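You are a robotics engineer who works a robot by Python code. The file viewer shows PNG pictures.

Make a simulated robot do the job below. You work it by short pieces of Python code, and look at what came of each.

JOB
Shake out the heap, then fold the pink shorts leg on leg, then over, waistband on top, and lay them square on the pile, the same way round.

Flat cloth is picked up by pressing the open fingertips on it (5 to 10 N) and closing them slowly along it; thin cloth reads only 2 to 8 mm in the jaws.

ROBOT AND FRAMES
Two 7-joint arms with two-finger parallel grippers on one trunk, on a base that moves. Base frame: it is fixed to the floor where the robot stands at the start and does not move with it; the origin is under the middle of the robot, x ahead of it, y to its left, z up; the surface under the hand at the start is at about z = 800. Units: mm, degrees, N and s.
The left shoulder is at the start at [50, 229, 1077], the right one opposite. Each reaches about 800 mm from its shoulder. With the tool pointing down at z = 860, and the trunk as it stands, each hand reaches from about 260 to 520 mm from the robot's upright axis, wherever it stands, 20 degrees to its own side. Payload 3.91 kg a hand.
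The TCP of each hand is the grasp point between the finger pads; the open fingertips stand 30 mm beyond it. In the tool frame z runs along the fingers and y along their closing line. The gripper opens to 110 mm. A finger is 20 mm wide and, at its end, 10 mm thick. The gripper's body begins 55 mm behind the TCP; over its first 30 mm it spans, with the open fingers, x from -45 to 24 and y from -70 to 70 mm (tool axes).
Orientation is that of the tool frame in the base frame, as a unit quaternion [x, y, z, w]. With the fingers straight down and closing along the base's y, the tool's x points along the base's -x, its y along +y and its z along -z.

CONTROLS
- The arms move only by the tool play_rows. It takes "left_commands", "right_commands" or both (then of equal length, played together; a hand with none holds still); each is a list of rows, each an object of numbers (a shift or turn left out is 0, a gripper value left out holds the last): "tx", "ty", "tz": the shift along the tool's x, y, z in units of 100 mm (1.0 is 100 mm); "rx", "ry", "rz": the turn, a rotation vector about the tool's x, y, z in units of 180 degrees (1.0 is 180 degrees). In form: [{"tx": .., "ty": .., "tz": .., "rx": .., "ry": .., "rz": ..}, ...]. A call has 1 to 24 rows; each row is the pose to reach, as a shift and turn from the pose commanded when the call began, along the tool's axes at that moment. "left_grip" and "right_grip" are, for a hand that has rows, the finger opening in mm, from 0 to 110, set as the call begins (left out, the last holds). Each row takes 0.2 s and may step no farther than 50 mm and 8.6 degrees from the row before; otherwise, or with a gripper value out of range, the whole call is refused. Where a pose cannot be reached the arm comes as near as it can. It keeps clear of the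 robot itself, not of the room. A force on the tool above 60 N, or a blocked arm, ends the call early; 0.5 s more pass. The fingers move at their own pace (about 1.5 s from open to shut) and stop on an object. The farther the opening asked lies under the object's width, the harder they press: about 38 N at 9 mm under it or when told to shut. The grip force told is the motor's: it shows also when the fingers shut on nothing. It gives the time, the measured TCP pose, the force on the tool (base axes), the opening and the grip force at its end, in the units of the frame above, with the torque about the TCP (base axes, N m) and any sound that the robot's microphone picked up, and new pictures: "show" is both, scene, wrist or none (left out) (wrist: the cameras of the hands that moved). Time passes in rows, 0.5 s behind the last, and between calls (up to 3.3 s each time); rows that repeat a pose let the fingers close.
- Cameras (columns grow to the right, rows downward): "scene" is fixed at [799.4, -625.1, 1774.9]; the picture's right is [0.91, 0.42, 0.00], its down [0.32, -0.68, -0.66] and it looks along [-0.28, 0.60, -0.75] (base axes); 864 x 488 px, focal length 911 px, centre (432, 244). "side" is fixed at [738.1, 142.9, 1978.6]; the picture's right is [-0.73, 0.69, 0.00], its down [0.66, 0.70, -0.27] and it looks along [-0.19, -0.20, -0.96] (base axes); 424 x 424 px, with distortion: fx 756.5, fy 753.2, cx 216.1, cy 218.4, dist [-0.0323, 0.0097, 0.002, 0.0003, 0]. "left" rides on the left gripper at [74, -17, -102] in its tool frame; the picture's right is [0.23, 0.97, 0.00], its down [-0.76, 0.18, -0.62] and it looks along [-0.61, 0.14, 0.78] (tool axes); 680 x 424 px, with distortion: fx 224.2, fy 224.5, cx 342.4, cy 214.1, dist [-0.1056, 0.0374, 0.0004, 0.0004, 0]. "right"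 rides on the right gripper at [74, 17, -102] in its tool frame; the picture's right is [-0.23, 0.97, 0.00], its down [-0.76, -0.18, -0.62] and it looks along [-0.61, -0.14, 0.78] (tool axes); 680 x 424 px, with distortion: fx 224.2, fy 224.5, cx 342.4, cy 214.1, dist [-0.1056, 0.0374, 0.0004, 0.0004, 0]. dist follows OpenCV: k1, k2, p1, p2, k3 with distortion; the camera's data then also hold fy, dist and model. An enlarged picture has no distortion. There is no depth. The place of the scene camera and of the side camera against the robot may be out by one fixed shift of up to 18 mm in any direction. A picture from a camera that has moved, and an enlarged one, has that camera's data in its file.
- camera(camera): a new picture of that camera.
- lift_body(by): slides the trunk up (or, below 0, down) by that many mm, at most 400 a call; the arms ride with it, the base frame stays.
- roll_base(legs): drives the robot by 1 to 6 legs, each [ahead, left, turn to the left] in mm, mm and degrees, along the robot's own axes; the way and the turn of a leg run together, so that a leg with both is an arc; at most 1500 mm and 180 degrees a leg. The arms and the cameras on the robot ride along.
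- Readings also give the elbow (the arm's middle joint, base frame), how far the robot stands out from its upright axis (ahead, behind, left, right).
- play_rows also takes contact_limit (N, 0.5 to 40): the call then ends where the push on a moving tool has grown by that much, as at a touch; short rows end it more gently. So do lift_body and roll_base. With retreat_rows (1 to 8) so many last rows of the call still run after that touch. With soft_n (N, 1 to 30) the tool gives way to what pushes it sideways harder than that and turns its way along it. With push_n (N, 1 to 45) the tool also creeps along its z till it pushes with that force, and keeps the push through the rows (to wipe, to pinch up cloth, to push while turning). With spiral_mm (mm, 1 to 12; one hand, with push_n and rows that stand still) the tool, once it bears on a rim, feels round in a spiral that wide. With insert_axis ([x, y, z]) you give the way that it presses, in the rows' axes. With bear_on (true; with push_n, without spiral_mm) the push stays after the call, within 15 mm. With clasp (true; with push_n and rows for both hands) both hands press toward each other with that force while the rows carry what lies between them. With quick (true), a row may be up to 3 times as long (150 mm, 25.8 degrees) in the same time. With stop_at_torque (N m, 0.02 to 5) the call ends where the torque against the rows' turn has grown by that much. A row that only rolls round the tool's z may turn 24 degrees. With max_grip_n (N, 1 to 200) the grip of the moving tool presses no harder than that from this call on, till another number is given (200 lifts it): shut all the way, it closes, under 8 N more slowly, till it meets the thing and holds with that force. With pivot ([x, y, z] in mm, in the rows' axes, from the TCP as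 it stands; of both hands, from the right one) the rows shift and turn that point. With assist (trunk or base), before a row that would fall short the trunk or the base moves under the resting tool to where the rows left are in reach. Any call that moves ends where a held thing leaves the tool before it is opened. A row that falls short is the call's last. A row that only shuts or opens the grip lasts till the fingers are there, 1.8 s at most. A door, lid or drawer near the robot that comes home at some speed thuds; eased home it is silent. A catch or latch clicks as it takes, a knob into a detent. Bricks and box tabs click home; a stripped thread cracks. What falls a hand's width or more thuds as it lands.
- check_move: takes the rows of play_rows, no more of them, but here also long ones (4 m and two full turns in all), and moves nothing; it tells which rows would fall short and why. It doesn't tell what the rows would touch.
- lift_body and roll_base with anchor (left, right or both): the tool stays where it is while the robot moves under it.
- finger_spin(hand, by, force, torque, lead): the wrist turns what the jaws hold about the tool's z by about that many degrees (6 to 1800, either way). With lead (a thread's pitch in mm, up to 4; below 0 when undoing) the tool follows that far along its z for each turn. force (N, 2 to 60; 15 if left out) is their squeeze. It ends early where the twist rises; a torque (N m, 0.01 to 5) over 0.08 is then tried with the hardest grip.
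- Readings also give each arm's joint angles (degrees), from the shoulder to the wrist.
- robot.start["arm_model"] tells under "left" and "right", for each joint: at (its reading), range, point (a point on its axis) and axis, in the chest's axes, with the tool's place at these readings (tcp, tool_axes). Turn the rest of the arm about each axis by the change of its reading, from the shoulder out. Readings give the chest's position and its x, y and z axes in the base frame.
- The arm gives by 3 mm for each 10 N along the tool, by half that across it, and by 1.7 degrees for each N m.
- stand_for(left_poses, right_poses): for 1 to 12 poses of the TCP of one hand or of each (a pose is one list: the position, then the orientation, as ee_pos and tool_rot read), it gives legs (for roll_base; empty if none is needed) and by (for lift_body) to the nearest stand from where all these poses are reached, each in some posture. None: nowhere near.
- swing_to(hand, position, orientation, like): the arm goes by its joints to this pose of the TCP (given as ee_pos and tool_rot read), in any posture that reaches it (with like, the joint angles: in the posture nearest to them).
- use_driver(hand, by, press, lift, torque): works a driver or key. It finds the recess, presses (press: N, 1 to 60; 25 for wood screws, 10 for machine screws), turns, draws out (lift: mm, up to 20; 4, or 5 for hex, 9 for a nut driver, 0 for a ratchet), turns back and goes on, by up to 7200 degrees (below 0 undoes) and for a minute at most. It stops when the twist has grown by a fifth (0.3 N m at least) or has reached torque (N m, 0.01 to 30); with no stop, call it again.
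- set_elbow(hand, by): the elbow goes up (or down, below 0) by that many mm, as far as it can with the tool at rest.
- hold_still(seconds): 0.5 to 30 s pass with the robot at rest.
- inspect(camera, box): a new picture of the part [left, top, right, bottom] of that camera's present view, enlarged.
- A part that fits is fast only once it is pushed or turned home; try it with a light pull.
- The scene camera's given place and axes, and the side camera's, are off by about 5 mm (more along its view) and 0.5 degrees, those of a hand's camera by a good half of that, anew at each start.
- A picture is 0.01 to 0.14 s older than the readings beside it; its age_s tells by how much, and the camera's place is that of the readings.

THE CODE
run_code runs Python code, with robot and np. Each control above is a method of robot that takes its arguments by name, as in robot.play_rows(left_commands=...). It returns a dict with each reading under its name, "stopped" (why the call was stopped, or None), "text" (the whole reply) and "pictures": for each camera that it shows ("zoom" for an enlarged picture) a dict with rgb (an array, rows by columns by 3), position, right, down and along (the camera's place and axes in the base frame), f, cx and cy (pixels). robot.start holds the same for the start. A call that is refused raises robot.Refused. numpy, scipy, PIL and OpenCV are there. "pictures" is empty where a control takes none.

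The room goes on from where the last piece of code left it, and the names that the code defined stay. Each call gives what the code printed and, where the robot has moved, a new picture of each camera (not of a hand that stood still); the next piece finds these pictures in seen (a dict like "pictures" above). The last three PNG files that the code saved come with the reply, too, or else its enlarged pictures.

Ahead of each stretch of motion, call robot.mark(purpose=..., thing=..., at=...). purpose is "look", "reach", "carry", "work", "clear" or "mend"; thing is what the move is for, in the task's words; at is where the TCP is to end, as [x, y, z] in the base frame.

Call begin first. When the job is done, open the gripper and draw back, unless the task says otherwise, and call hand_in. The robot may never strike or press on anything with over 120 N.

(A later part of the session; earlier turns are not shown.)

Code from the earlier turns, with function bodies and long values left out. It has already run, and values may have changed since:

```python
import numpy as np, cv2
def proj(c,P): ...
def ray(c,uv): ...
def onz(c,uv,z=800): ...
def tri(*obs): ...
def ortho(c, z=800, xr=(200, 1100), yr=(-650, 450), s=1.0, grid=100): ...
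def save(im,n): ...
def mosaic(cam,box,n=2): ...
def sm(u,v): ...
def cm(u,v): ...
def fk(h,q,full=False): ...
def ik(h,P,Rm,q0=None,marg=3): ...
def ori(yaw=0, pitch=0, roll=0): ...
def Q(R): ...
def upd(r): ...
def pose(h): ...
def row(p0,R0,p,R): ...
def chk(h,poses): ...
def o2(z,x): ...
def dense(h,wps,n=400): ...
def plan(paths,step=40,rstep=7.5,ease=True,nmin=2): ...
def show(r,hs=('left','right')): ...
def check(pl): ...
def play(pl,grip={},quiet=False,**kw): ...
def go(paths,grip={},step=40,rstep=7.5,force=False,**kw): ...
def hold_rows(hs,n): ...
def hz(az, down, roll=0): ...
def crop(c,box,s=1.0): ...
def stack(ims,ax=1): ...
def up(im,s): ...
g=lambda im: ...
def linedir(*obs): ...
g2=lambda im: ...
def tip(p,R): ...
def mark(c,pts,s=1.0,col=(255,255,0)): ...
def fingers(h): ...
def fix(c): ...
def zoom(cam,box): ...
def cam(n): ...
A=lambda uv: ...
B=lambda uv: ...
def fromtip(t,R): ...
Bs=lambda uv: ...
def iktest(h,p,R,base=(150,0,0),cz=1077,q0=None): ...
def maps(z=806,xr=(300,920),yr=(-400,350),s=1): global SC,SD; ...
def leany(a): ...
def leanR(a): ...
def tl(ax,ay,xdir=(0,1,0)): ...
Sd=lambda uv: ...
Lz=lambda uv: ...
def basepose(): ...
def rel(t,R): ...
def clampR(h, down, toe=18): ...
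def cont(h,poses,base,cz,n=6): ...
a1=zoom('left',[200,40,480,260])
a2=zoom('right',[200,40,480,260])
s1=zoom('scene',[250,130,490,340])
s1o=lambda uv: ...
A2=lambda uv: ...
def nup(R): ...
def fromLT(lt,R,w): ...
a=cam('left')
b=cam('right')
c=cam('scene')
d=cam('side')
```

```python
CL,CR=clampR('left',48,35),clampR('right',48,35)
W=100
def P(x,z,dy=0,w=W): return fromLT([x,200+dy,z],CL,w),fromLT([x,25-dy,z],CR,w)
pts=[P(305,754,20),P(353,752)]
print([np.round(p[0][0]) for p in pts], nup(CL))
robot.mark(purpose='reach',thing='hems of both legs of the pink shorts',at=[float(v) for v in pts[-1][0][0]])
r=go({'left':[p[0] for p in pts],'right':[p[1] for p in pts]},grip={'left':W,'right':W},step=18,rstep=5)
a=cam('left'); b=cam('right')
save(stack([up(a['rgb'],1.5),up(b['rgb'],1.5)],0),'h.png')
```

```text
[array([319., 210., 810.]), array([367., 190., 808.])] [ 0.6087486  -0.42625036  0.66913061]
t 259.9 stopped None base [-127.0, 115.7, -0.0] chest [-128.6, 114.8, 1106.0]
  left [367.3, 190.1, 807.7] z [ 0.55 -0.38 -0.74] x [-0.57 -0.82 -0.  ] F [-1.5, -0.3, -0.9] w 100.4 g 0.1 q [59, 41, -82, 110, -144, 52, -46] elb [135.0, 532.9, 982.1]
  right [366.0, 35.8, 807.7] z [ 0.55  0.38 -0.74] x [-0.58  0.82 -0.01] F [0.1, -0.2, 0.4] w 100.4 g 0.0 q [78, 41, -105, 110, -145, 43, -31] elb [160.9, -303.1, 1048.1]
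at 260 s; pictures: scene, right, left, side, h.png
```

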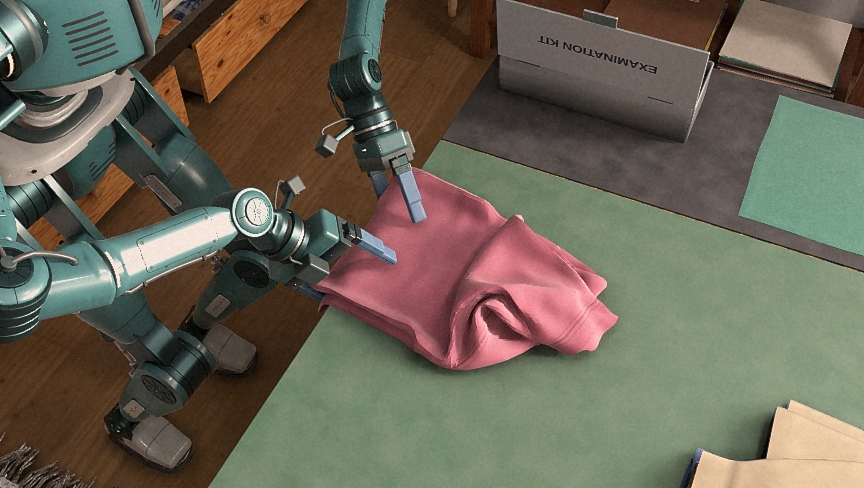

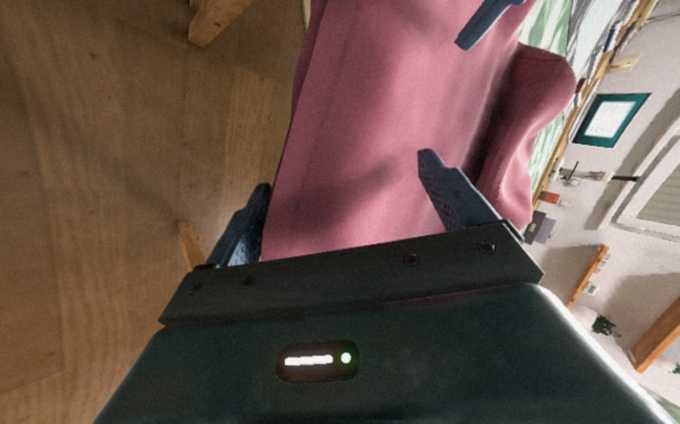

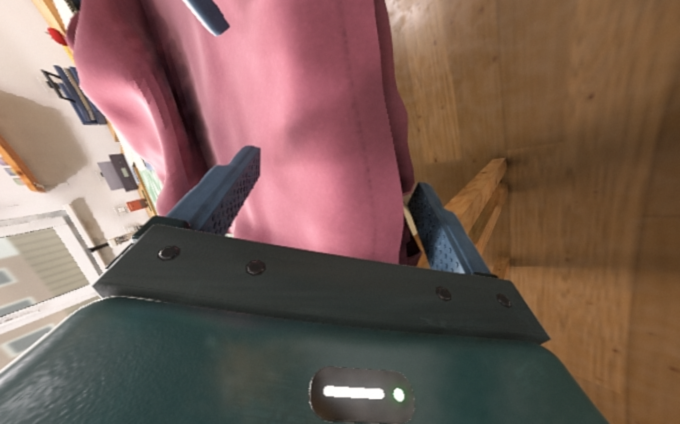

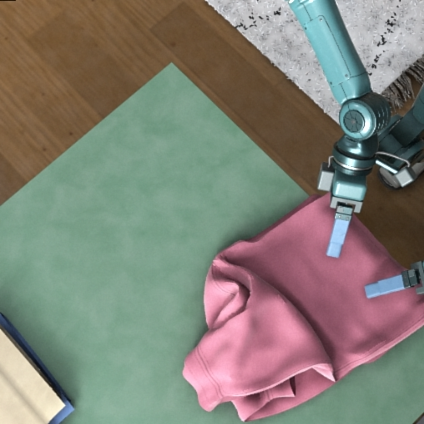

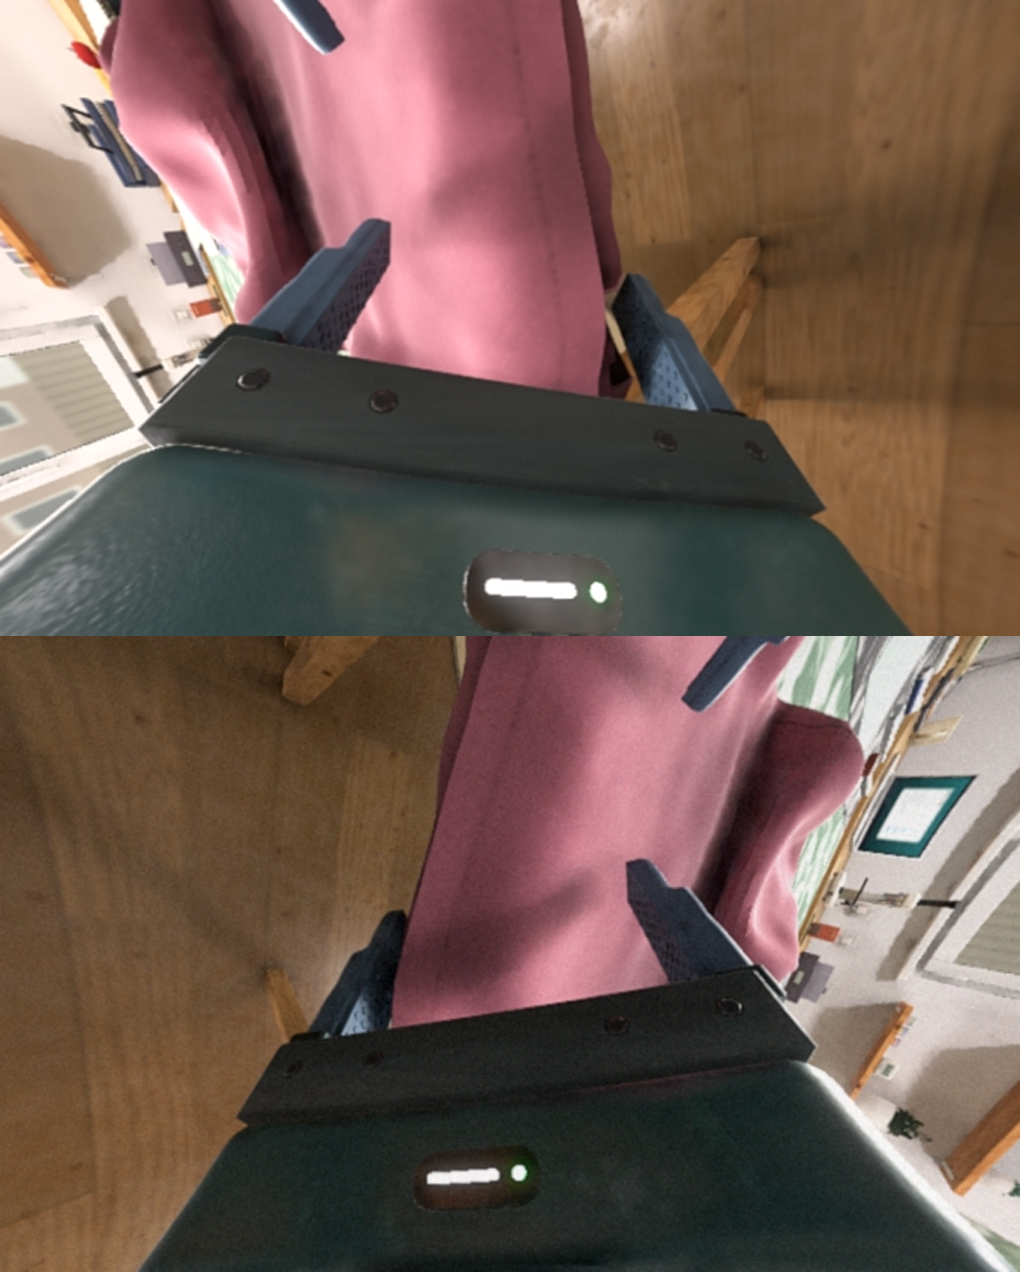

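```python
A0=cam('left');B0=cam('right')
pts=[P(348,762),P(343,771)]
r=go({'left':[p[0] for p in pts],'right':[p[1] for p in pts]},step=8,rstep=5)
za=zoom('left',[330,90,530,290]); zb=zoom('right',[160,90,360,290])
zs=zoom('scene',[270,220,410,340])
save(np.hstack([cv2.resize(g(za['rgb']),(600,600)),cv2.resize(g(zb['rgb']),(600,600))]),'h.png'); save(g(zs['rgb']),'zs.png')
```

```text
t 261.1 stopped None base [-126.9, 115.7, -0.0] chest [-128.5, 114.8, 1106.0]
  left [356.9, 190.8, 826.6] z [ 0.55 -0.38 -0.74] x [-0.57 -0.82 -0.  ] F [-1.5, 0.0, -0.9] w 100.4 g 0.1 q [60, 43, -82, 114, -143, 55, -45] elb [133.0, 539.1, 987.8]
  right [358.2, 34.4, 826.3] z [ 0.55  0.38 -0.75] x [-0.57  0.82  0.  ] F [0.0, -0.2, 0.4] w 100.4 g 0.1 q [80, 42, -104, 113, -142, 45, -31] elb [158.2, -309.0, 1056.9]
at 261 s; pictures: scene, right, left, side, h.png, zs.png
```

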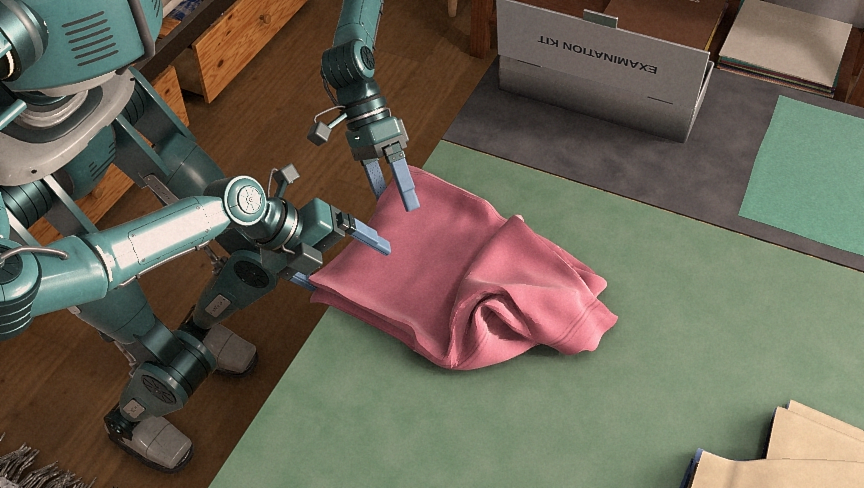

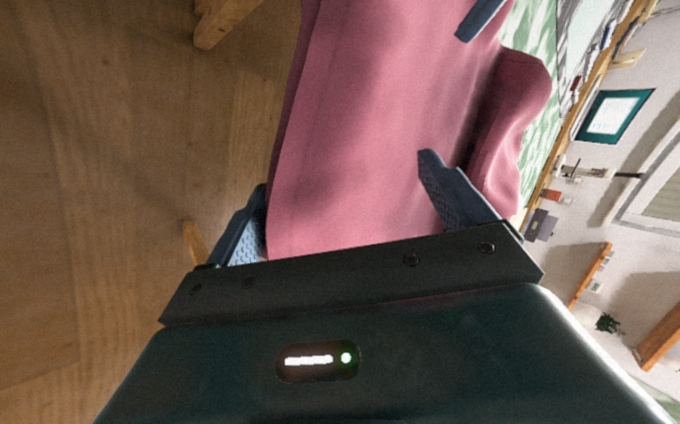

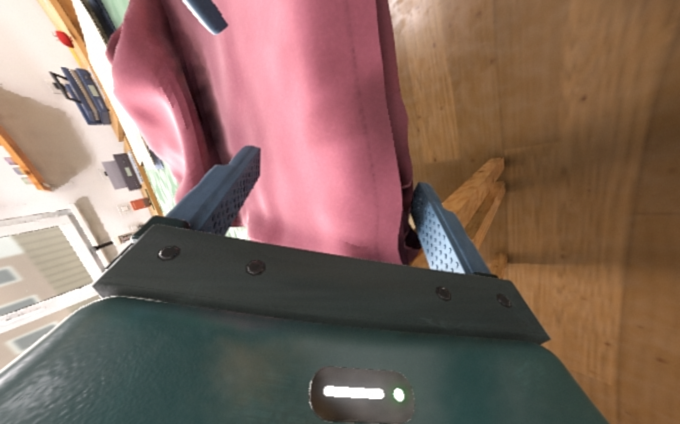

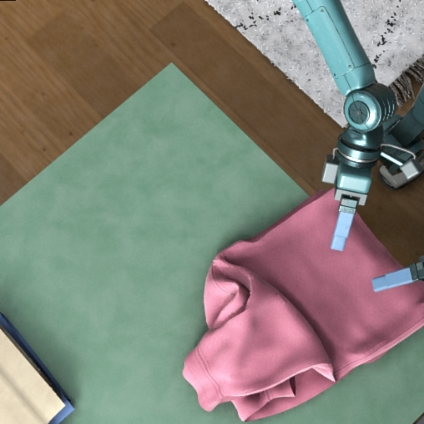

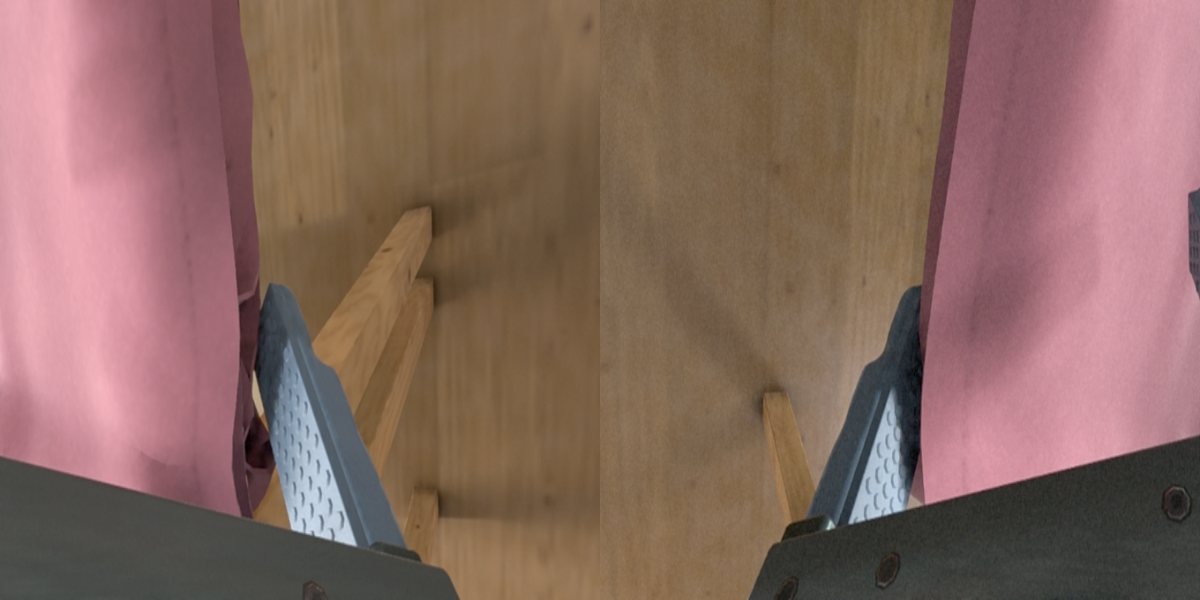

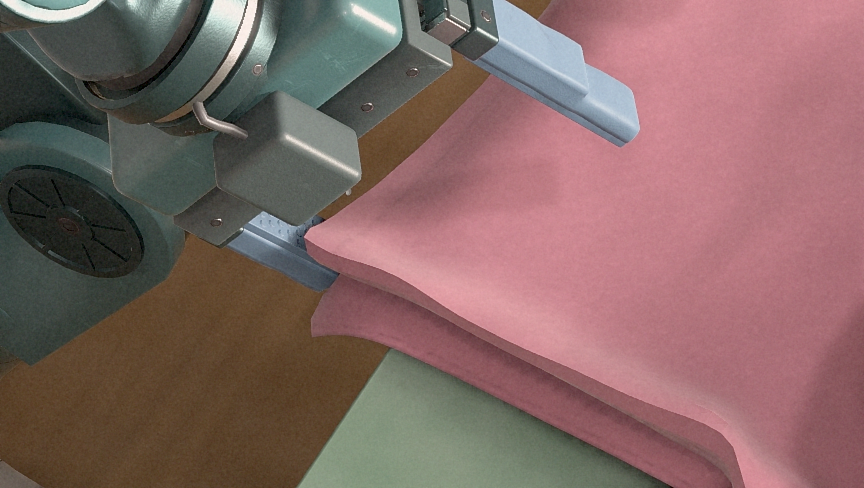

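```python
pts=[P(340,780),P(342,789)]
r=go({'left':[p[0] for p in pts],'right':[p[1] for p in pts]},step=8,rstep=5)
za=zoom('left',[330,90,530,290]); zb=zoom('right',[160,90,360,290])
zs=zoom('scene',[270,140,470,340])
save(np.hstack([cv2.resize(g(za['rgb']),(600,600)),cv2.resize(g(zb['rgb']),(600,600))]),'h.png'); save(g(zs['rgb']),'zs.png')
```

```text
t 262.5 stopped None base [-127.0, 115.7, -0.0] chest [-128.5, 114.8, 1106.0]
  left [355.8, 189.9, 845.1] z [ 0.54 -0.38 -0.75] x [-0.57 -0.82  0.01] F [-1.4, -0.3, -1.0] w 100.4 g 0.3 q [62, 43, -80, 115, -140, 57, -45] elb [136.0, 539.9, 996.1]
  right [355.5, 34.7, 845.1] z [ 0.55  0.38 -0.74] x [-0.57  0.82  0.  ] F [0.1, -0.1, 0.0] w 100.4 g 0.1 q [81, 43, -103, 116, -140, 47, -32] elb [157.0, -313.1, 1065.1]
at 263 s; pictures: scene, right, left, side, h.png, zs.png
```

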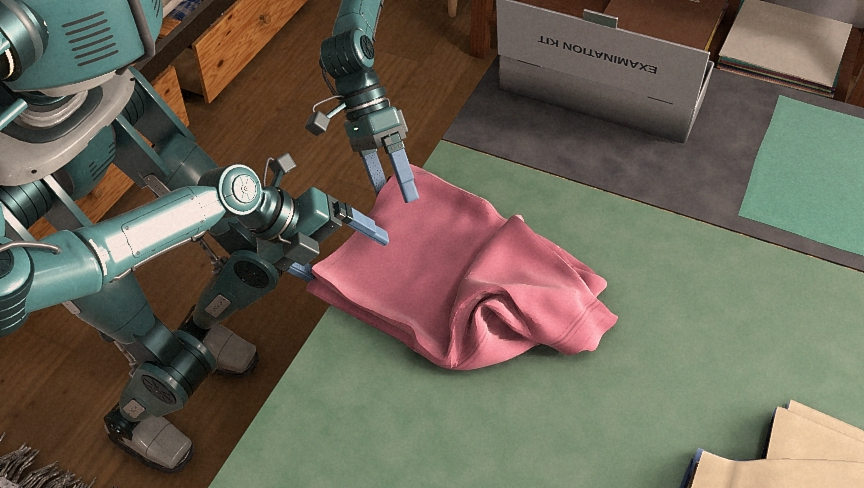

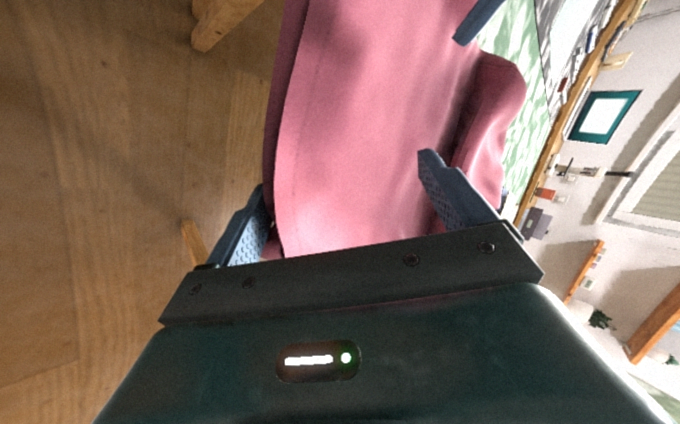

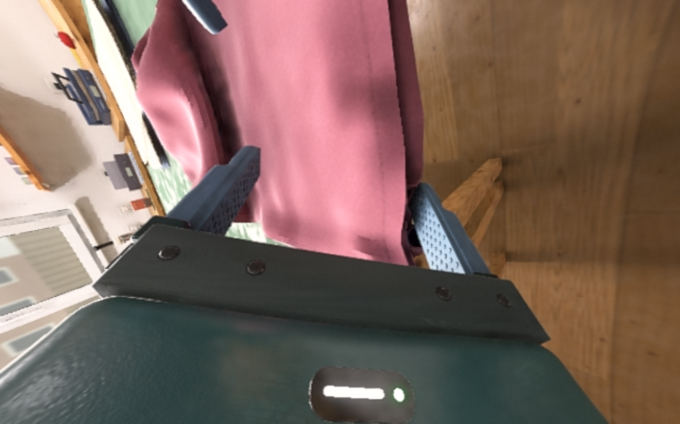

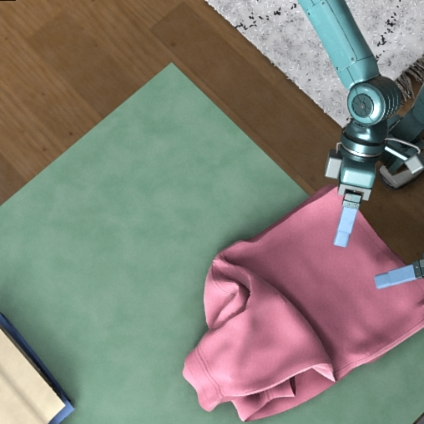

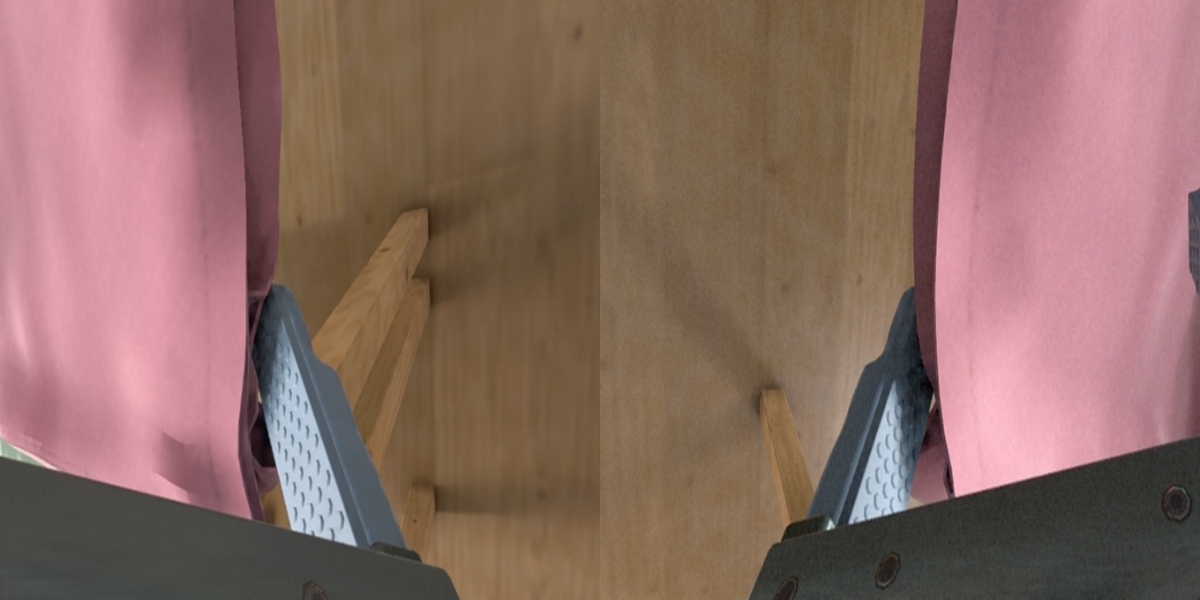

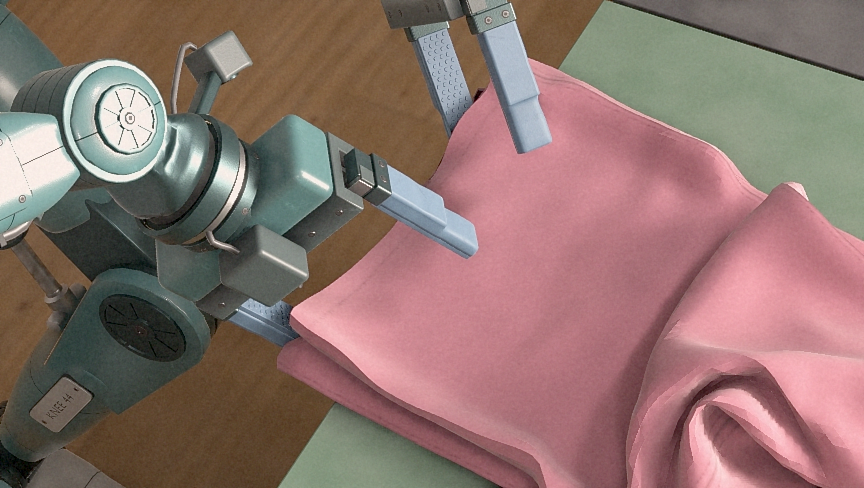

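```python
za=zoom('left',[375,150,465,270]); zb=zoom('right',[225,150,315,270])
def mk(z,h):
    im=g(z['rgb']).copy(); p,R=pose(h); n=nup(R)
    lt=tip(p,R)-n*W/2
    for s in (-10,10):
        for d in (0,10,20,30):
            u=proj(z,lt+R[:,0]*s-R[:,2]*d); cv2.circle(im,(int(u[0]),int(u[1])),2,(255,255,0),-1)
    return im
ia,ib=mk(za,'left'),mk(zb,'right')
print(ia.shape)
save(np.hstack([up(ia,2),up(ib,2)]),'h.png')
```

```text
(423, 680, 3)
at 263 s; pictures: none, as the robot has not moved
```

View h.png

```text
The path h.png is not an absolute path, it should start with `/`. Maybe you meant /h.png?
```

```python
import os; print(os.getcwd())
save(np.hstack([up(ia,1.2),up(ib,1.2)]),'h2.png')
```

```text
/workdir/runs/start0
at 263 s; pictures: h2.png
```

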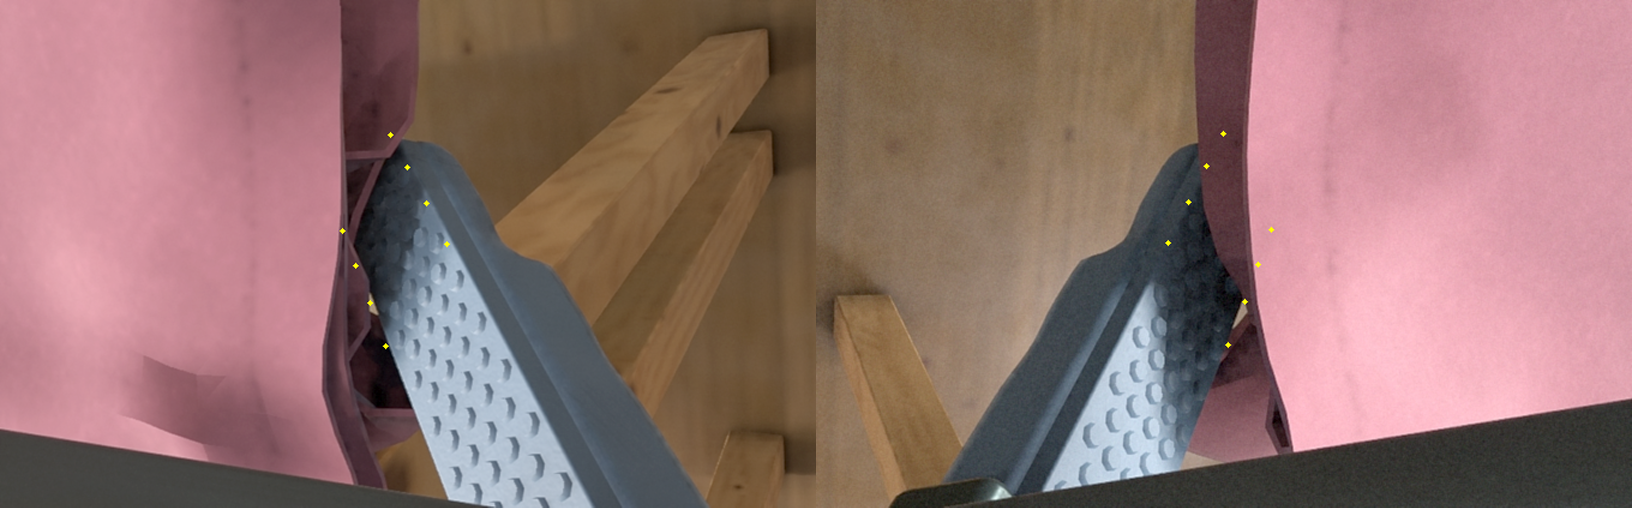

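```python
for h in ('left','right'):
    print(h,[j['range'] for j in robot.start['arm_model'][h]['joints']] if 'joints' in robot.start['arm_model'][h] else robot.start['arm_model'][h].keys())
for dn,toe in [(40,35),(35,35),(30,35),(25,35),(20,35),(30,45),(25,45),(20,45),(30,25),(25,25)]:
    L,Rr=clampR('left',dn,toe),clampR('right',dn,toe)
    pl=plan({'left':[fromLT([345,198,785],L,W),fromLT([356,193,793],L,W)],'right':[fromLT([345,27,787],Rr,W),fromLT([356,32,793],Rr,W)]},20,6)
    print(dn,toe,check(pl)[:400].replace('\n',' | '))
```

```text
left dict_keys(['at', 'range', 'point', 'axis', 'slides', 'tcp', 'tool_axes'])
right dict_keys(['at', 'range', 'point', 'axis', 'slides', 'tcp', 'tool_axes'])
40 35 every row is in reach
35 35 every row is in reach
30 35 every row is in reach
25 35 every row is in reach
20 35 every row is in reach
30 45 every row is in reach
25 45 every row is in reach
20 45 every row is in reach
30 25 left hand would fall short: row 4, 5, 6 (row 4: joint 5 at its end (1 is at the shoulder); short by 1.0 mm and 4.0 degrees; another posture of the arm reaches the last pose; with assist the robot looks for a place from which the rows are in reach) | right hand would fall short: row 4, 5, 6 (row 4: joint 5 at its end (1 is at the shoulder); short by 1.0 mm and 4.0 degrees; another posture of the arm 
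25 25 left hand would fall short: row 4, 5, 6 (row 4: joint 5 at its end (1 is at the shoulder); short by 1.0 mm and 6.0 degrees; another posture of the arm reaches the last pose; with assist the robot looks for a place from which the rows are in reach) | right hand would fall short: row 4, 5, 6 (row 4: joint 5 at its end (1 is at the shoulder); short by 2.0 mm and 7.0 degrees; another posture of the arm
at 263 s; pictures: scene, side
```

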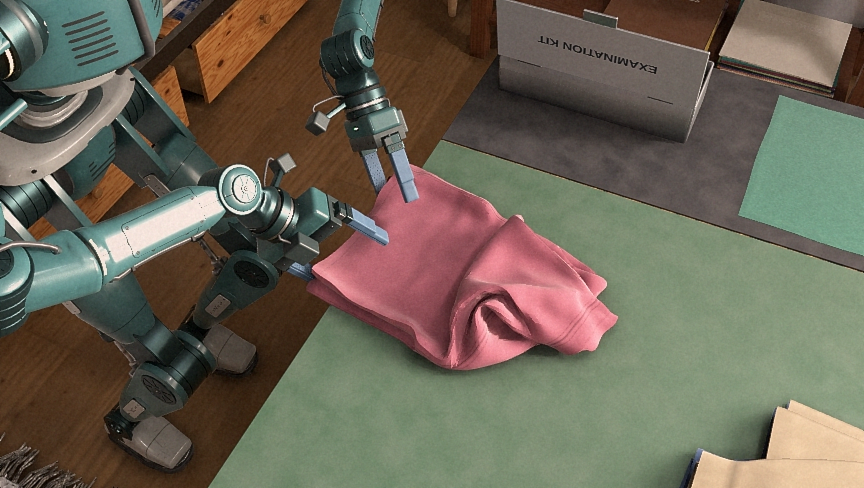

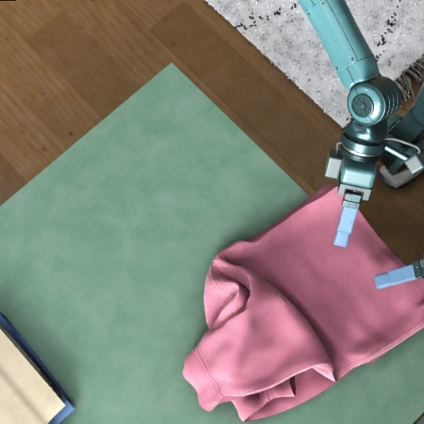

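```python
L1,R1=clampR('left',28,35),clampR('right',28,35)
L2,R2=clampR('left',20,35),clampR('right',20,35)
r=go({'left':[fromLT([345,199,785],L1,W),fromLT([355,195,792],L2,W)],'right':[fromLT([345,26,787],R1,W),fromLT([355,30,792],R2,W)]},step=16,rstep=4.5)
za=zoom('left',[360,140,480,280]); zb=zoom('right',[210,140,330,280])
save(np.hstack([up(mk(za,'left'),1.2),up(mk(zb,'right'),1.2)]),'h3.png')
```

```text
t 264.6 stopped None base [-127.0, 115.7, -0.0] chest [-128.5, 114.8, 1105.6]
  left [346.5, 201.7, 849.5] z [ 0.77 -0.54 -0.34] x [-0.58 -0.82 -0.  ] F [-2.8, -0.5, -1.7] w 100.4 g 0.5 q [13, 36, -38, 120, -164, 36, -68] elb [-5.1, 517.0, 857.8]
  right [345.8, 23.5, 849.0] z [ 0.77  0.54 -0.34] x [-0.58  0.82 -0.01] F [0.2, -0.2, 0.7] w 100.4 g 0.1 q [14, 38, -40, 120, -164, 35, -66] elb [-3.0, -295.9, 865.0]
at 265 s; pictures: scene, right, left, side, h3.png
```

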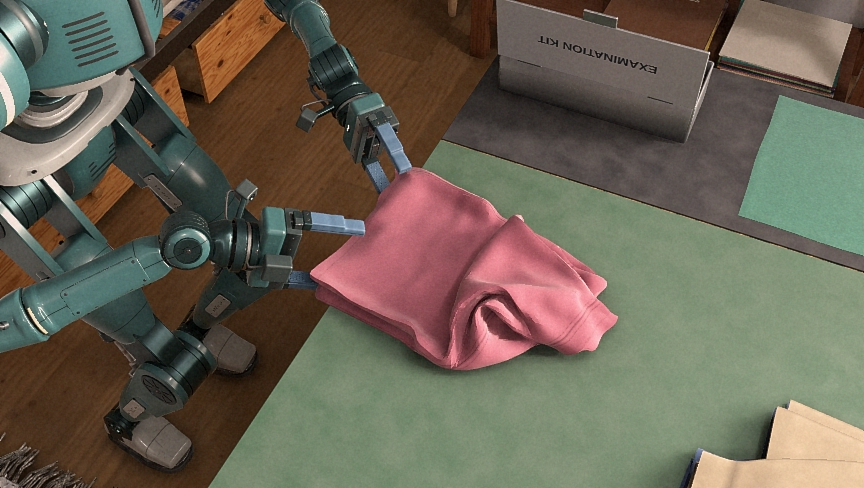

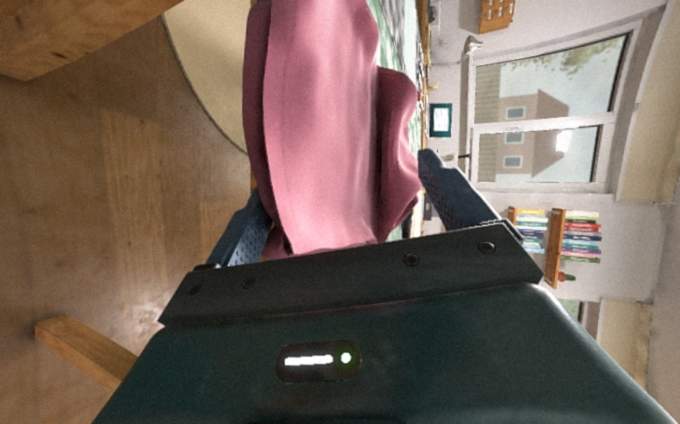

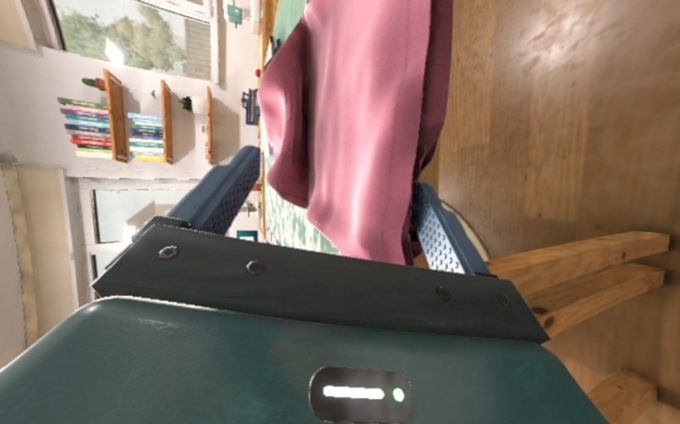

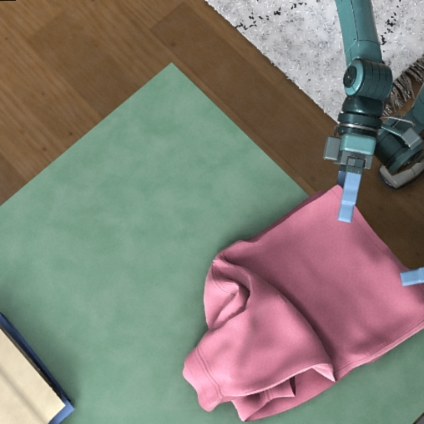

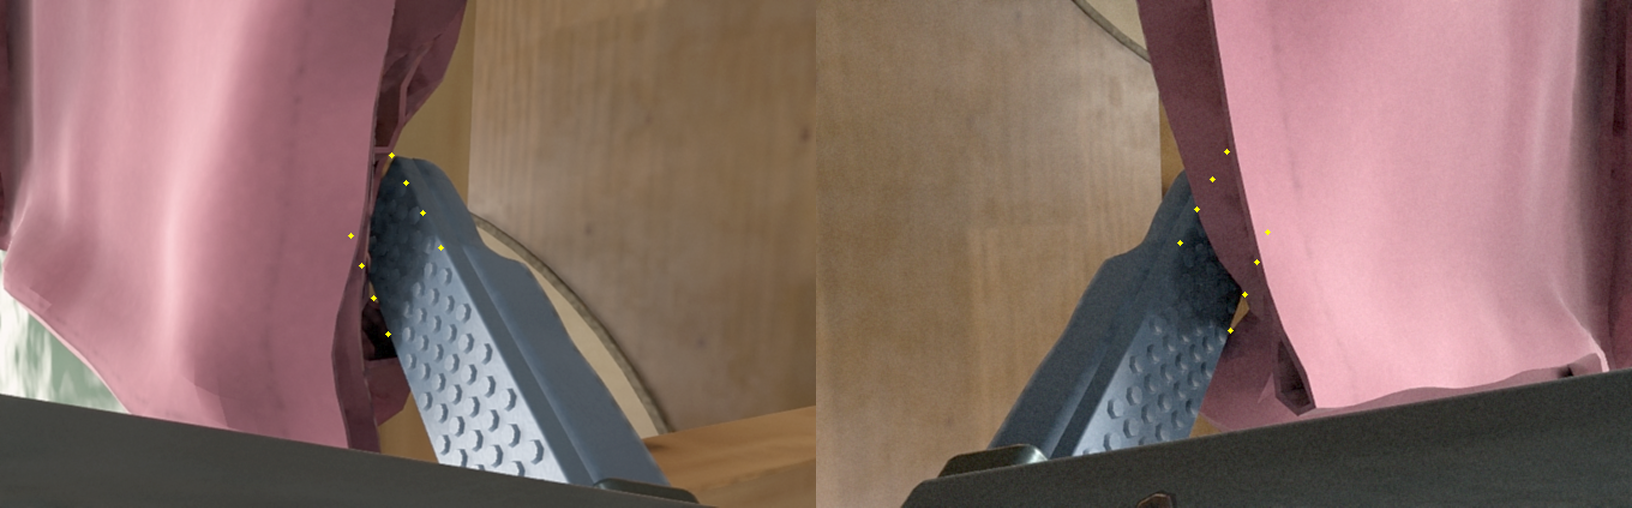

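```python
robot.mark(purpose='mend',thing='hem of the bottom leg, caught on the left fingertip',at=[346,200,820])
r=go({'left':[fromLT([348,197,778],L2,W),fromLT([350,197,760],L2,W)],'right':[fromLT([355,30,793],R2,65),fromLT([355,30,795],R2,30)]},grip={'right':30},step=8,rstep=4.5)
def mk(z,h,w):
    im=g(z['rgb']).copy(); p,R=pose(h); n=nup(R)
    lt=tip(p,R)-n*w/2
    for s in (-10,10):
        for d in (0,10,20,30):
            u=proj(z,lt+R[:,0]*s-R[:,2]*d); cv2.circle(im,(int(u[0]),int(u[1])),2,(255,255,0),-1)
    return im
za=zoom('left',[310,110,490,280]); zb=zoom('right',[250,120,410,280])
save(np.hstack([up(mk(za,'left',100),1.2),up(mk(zb,'right',30),1.2)]),'h4.png')
```

```text
t 266.4 stopped None base [-126.9, 115.7, -0.0] chest [-128.4, 114.8, 1105.2]
  left [340.7, 203.1, 816.7] z [ 0.77 -0.54 -0.34] x [-0.58 -0.82 -0.  ] F [-2.8, -0.7, -1.5] w 100.4 g 0.0 q [6, 32, -33, 117, -161, 32, -78] elb [-34.2, 496.0, 837.9]
  right [336.2, 17.6, 819.2] z [ 0.77  0.54 -0.34] x [-0.58  0.82  0.  ] F [0.2, -0.3, 0.7] w 29.6 g 0.2 q [7, 35, -35, 118, -162, 31, -73] elb [-33.0, -284.0, 849.0]
at 266 s; pictures: scene, right, left, side, h4.png
```

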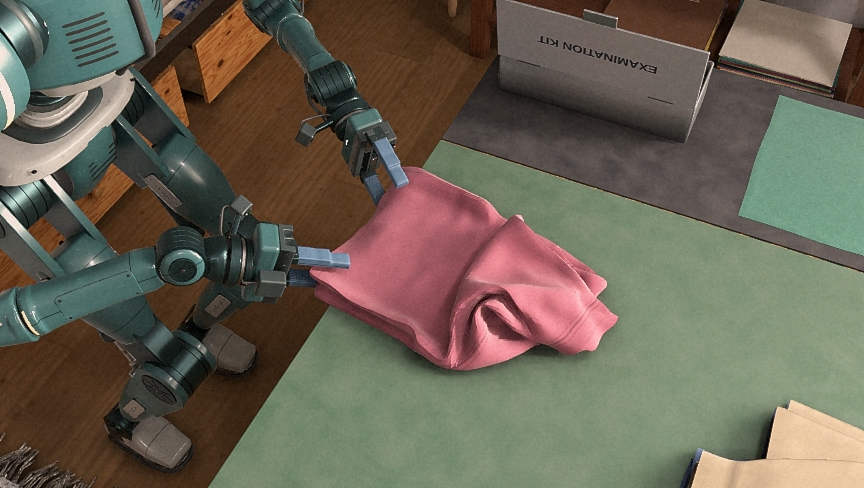

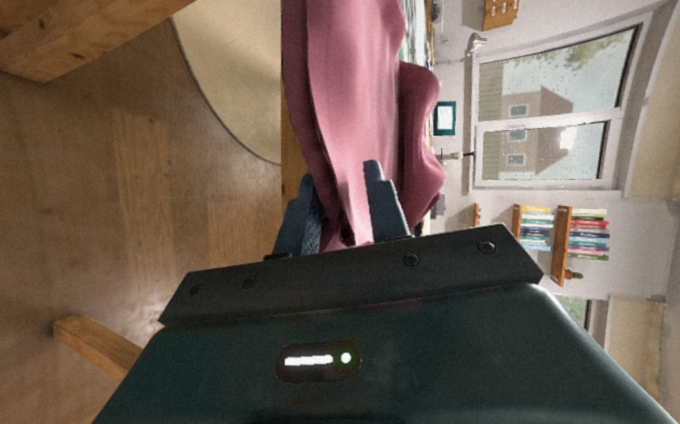

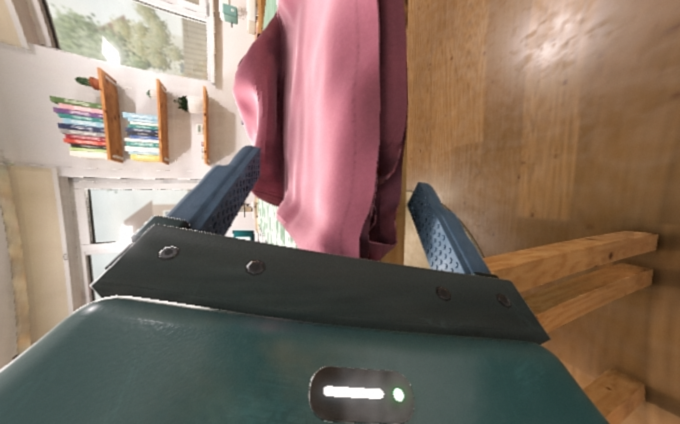

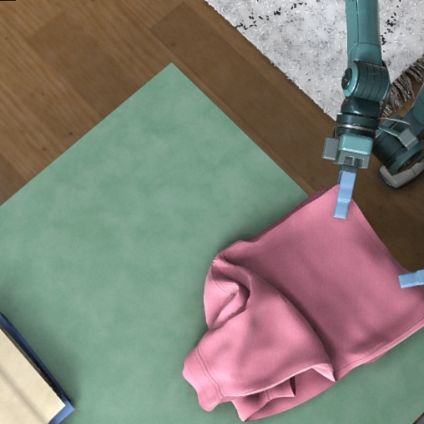

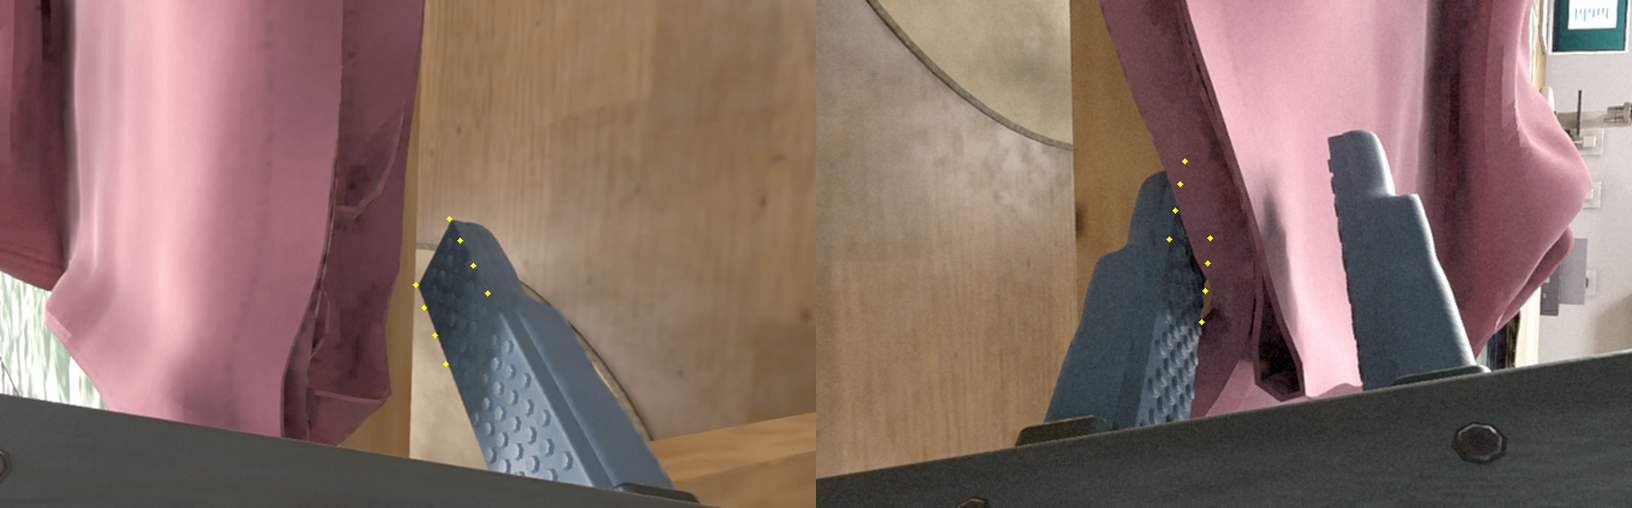

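```python
print(za['position'])
for nm,uv in [('hem lower',(403,200)),('hem lower',(395,290)),('corner',(389,395)),('top hem',(335,200)),('top hem',(318,290)),('crumple',(345,215))]:
    print(nm,[np.round(onz(za,(uv[0]/1.2,uv[1]/1.2),z)) for z in (770,780,790,800)])
for nm,uv in [('apron bottom',(416,240)),('apron bottom',(411,440))]:
    print(nm,[np.round(onz(za,(uv[0]/1.2,uv[1]/1.2),z)) for z in (700,720,740)])
```

```text
[224.4 195.6 868.3]
hem lower [array([348., 184., 770.]), array([335., 185., 780.]), array([323., 187., 790.]), array([310., 188., 800.])]
hem lower [array([350., 206., 770.]), array([337., 205., 780.]), array([325., 204., 790.]), array([312., 203., 800.])]
corner [array([352., 232., 770.]), array([339., 228., 780.]), array([326., 225., 790.]), array([313., 221., 800.])]
top hem [array([377., 182., 770.]), array([362., 183., 780.]), array([346., 185., 790.]), array([331., 186., 800.])]
top hem [array([386., 208., 770.]), array([370., 206., 780.]), array([353., 205., 790.]), array([337., 204., 800.])]
crumple [array([372., 186., 770.]), array([357., 187., 780.]), array([342., 188., 790.]), array([327., 189., 800.])]
apron bottom [array([427., 192., 700.]), array([403., 193., 720.]), array([379., 193., 740.])]
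apron bottom [array([428., 274., 700.]), array([404., 265., 720.]), array([380., 255., 740.])]
at 266 s; pictures: none, as the robot has not moved
```

```python
robot.mark(purpose='reach',thing='hems of both legs of the pink shorts',at=[346,208,848])
r=go({'left':[fromLT([361,202,763],L2,W),fromLT([360,202,770],L2,W),fromLT([355,202,780],L2,W),fromLT([354,202,791],L2,W)]},step=7,rstep=4.5)
za=zoom('left',[330,130,480,280])
save(up(mk(za,'left',100),1.5),'h5.png')
```

```text
t 268.3 stopped None base [-126.9, 115.7, -0.0] chest [-128.4, 114.8, 1105.4]
  left [344.9, 207.9, 848.6] z [ 0.77 -0.54 -0.34] x [-0.57 -0.82  0.  ] F [-3.0, -0.6, -1.7] w 100.4 g 0.6 q [5, 29, -27, 120, -156, 39, -84] elb [-33.9, 484.1, 831.9]
at 268 s; pictures: scene, left, side, h5.png
```

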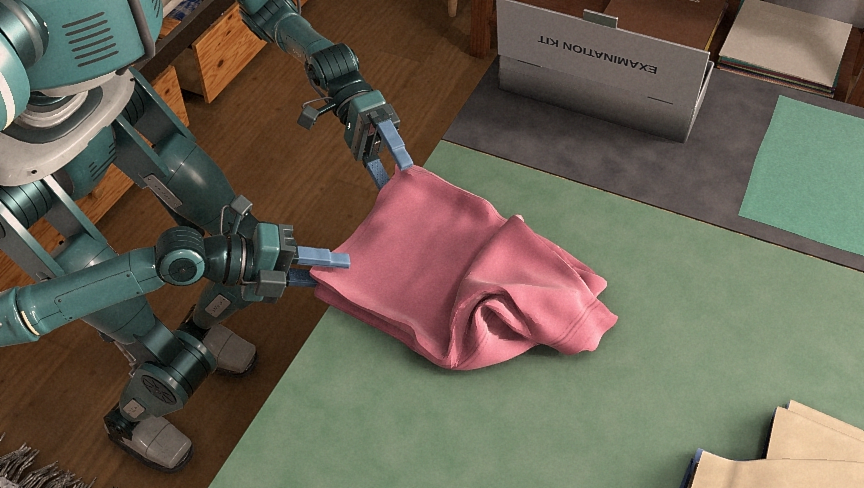

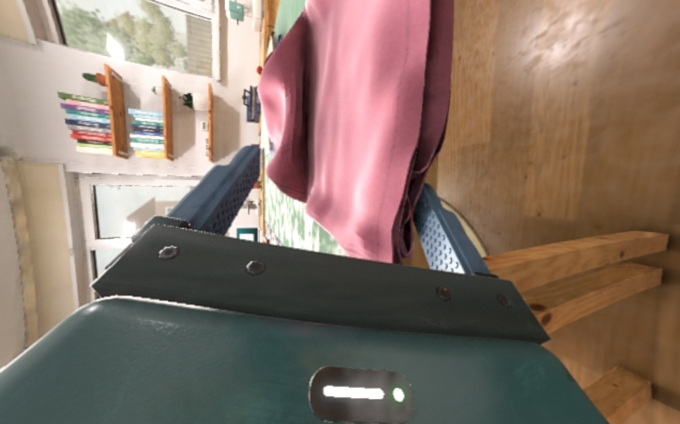

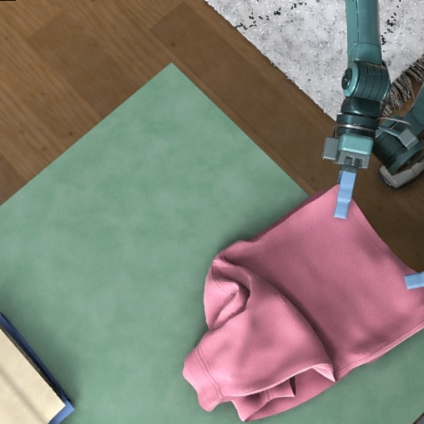

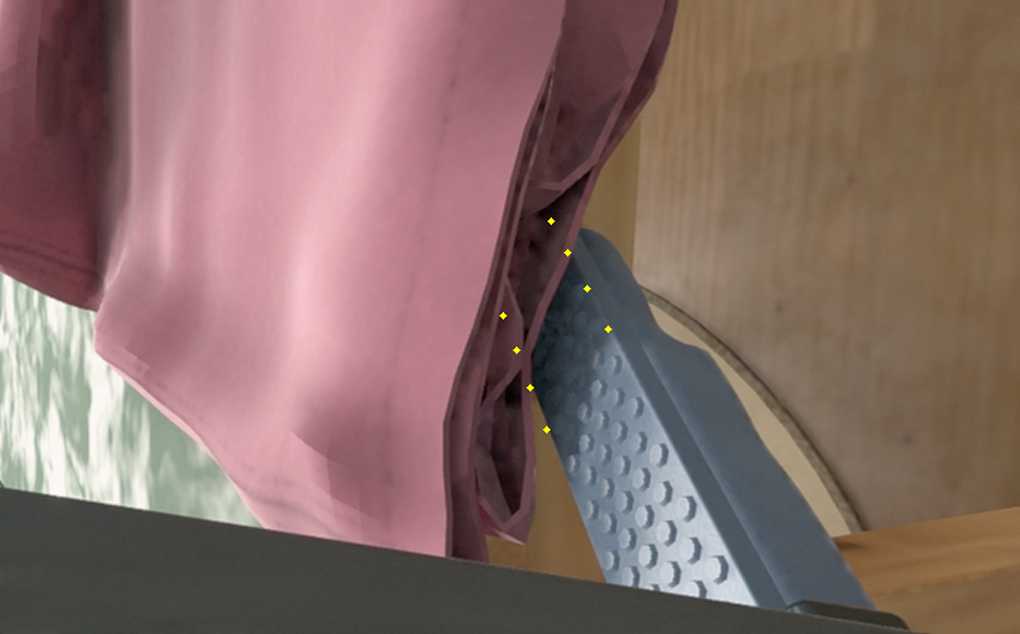

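```python
pl=plan({'left':[fromLT([357,201,806],L2,4)],'right':[fromLT([356,30,806],R2,4)]},step=6.2,ease=False)
print(len(pl['left']))
for h in pl: pl[h]+= [pl[h][-1]]*3
r=play(pl,grip={'left':0,'right':0})
za=zoom('left',[260,110,430,280]); zb=zoom('right',[250,110,420,280])
save(np.hstack([up(g(za['rgb']),1.2),up(g(zb['rgb']),1.2)]),'h6.png')
```

```text
6
t 270.3 stopped None base [-126.9, 115.7, -0.0] chest [-128.6, 114.8, 1105.2]
  left [334.4, 216.5, 818.1] z [ 0.77 -0.54 -0.34] x [-0.57 -0.82  0.  ] F [-2.3, -3.4, -0.8] w 5.6 g 37.5 q [1, 29, -27, 118, -155, 33, -87] elb [-55.9, 487.1, 829.9]
  right [333.1, 14.4, 819.2] z [ 0.77  0.54 -0.34] x [-0.57  0.82 -0.  ] F [1.3, 2.7, 3.5] w 5.2 g 37.8 q [2, 30, -28, 118, -157, 33, -84] elb [-52.1, -263.1, 833.9]
at 270 s; pictures: scene, right, left, side, h6.png
```

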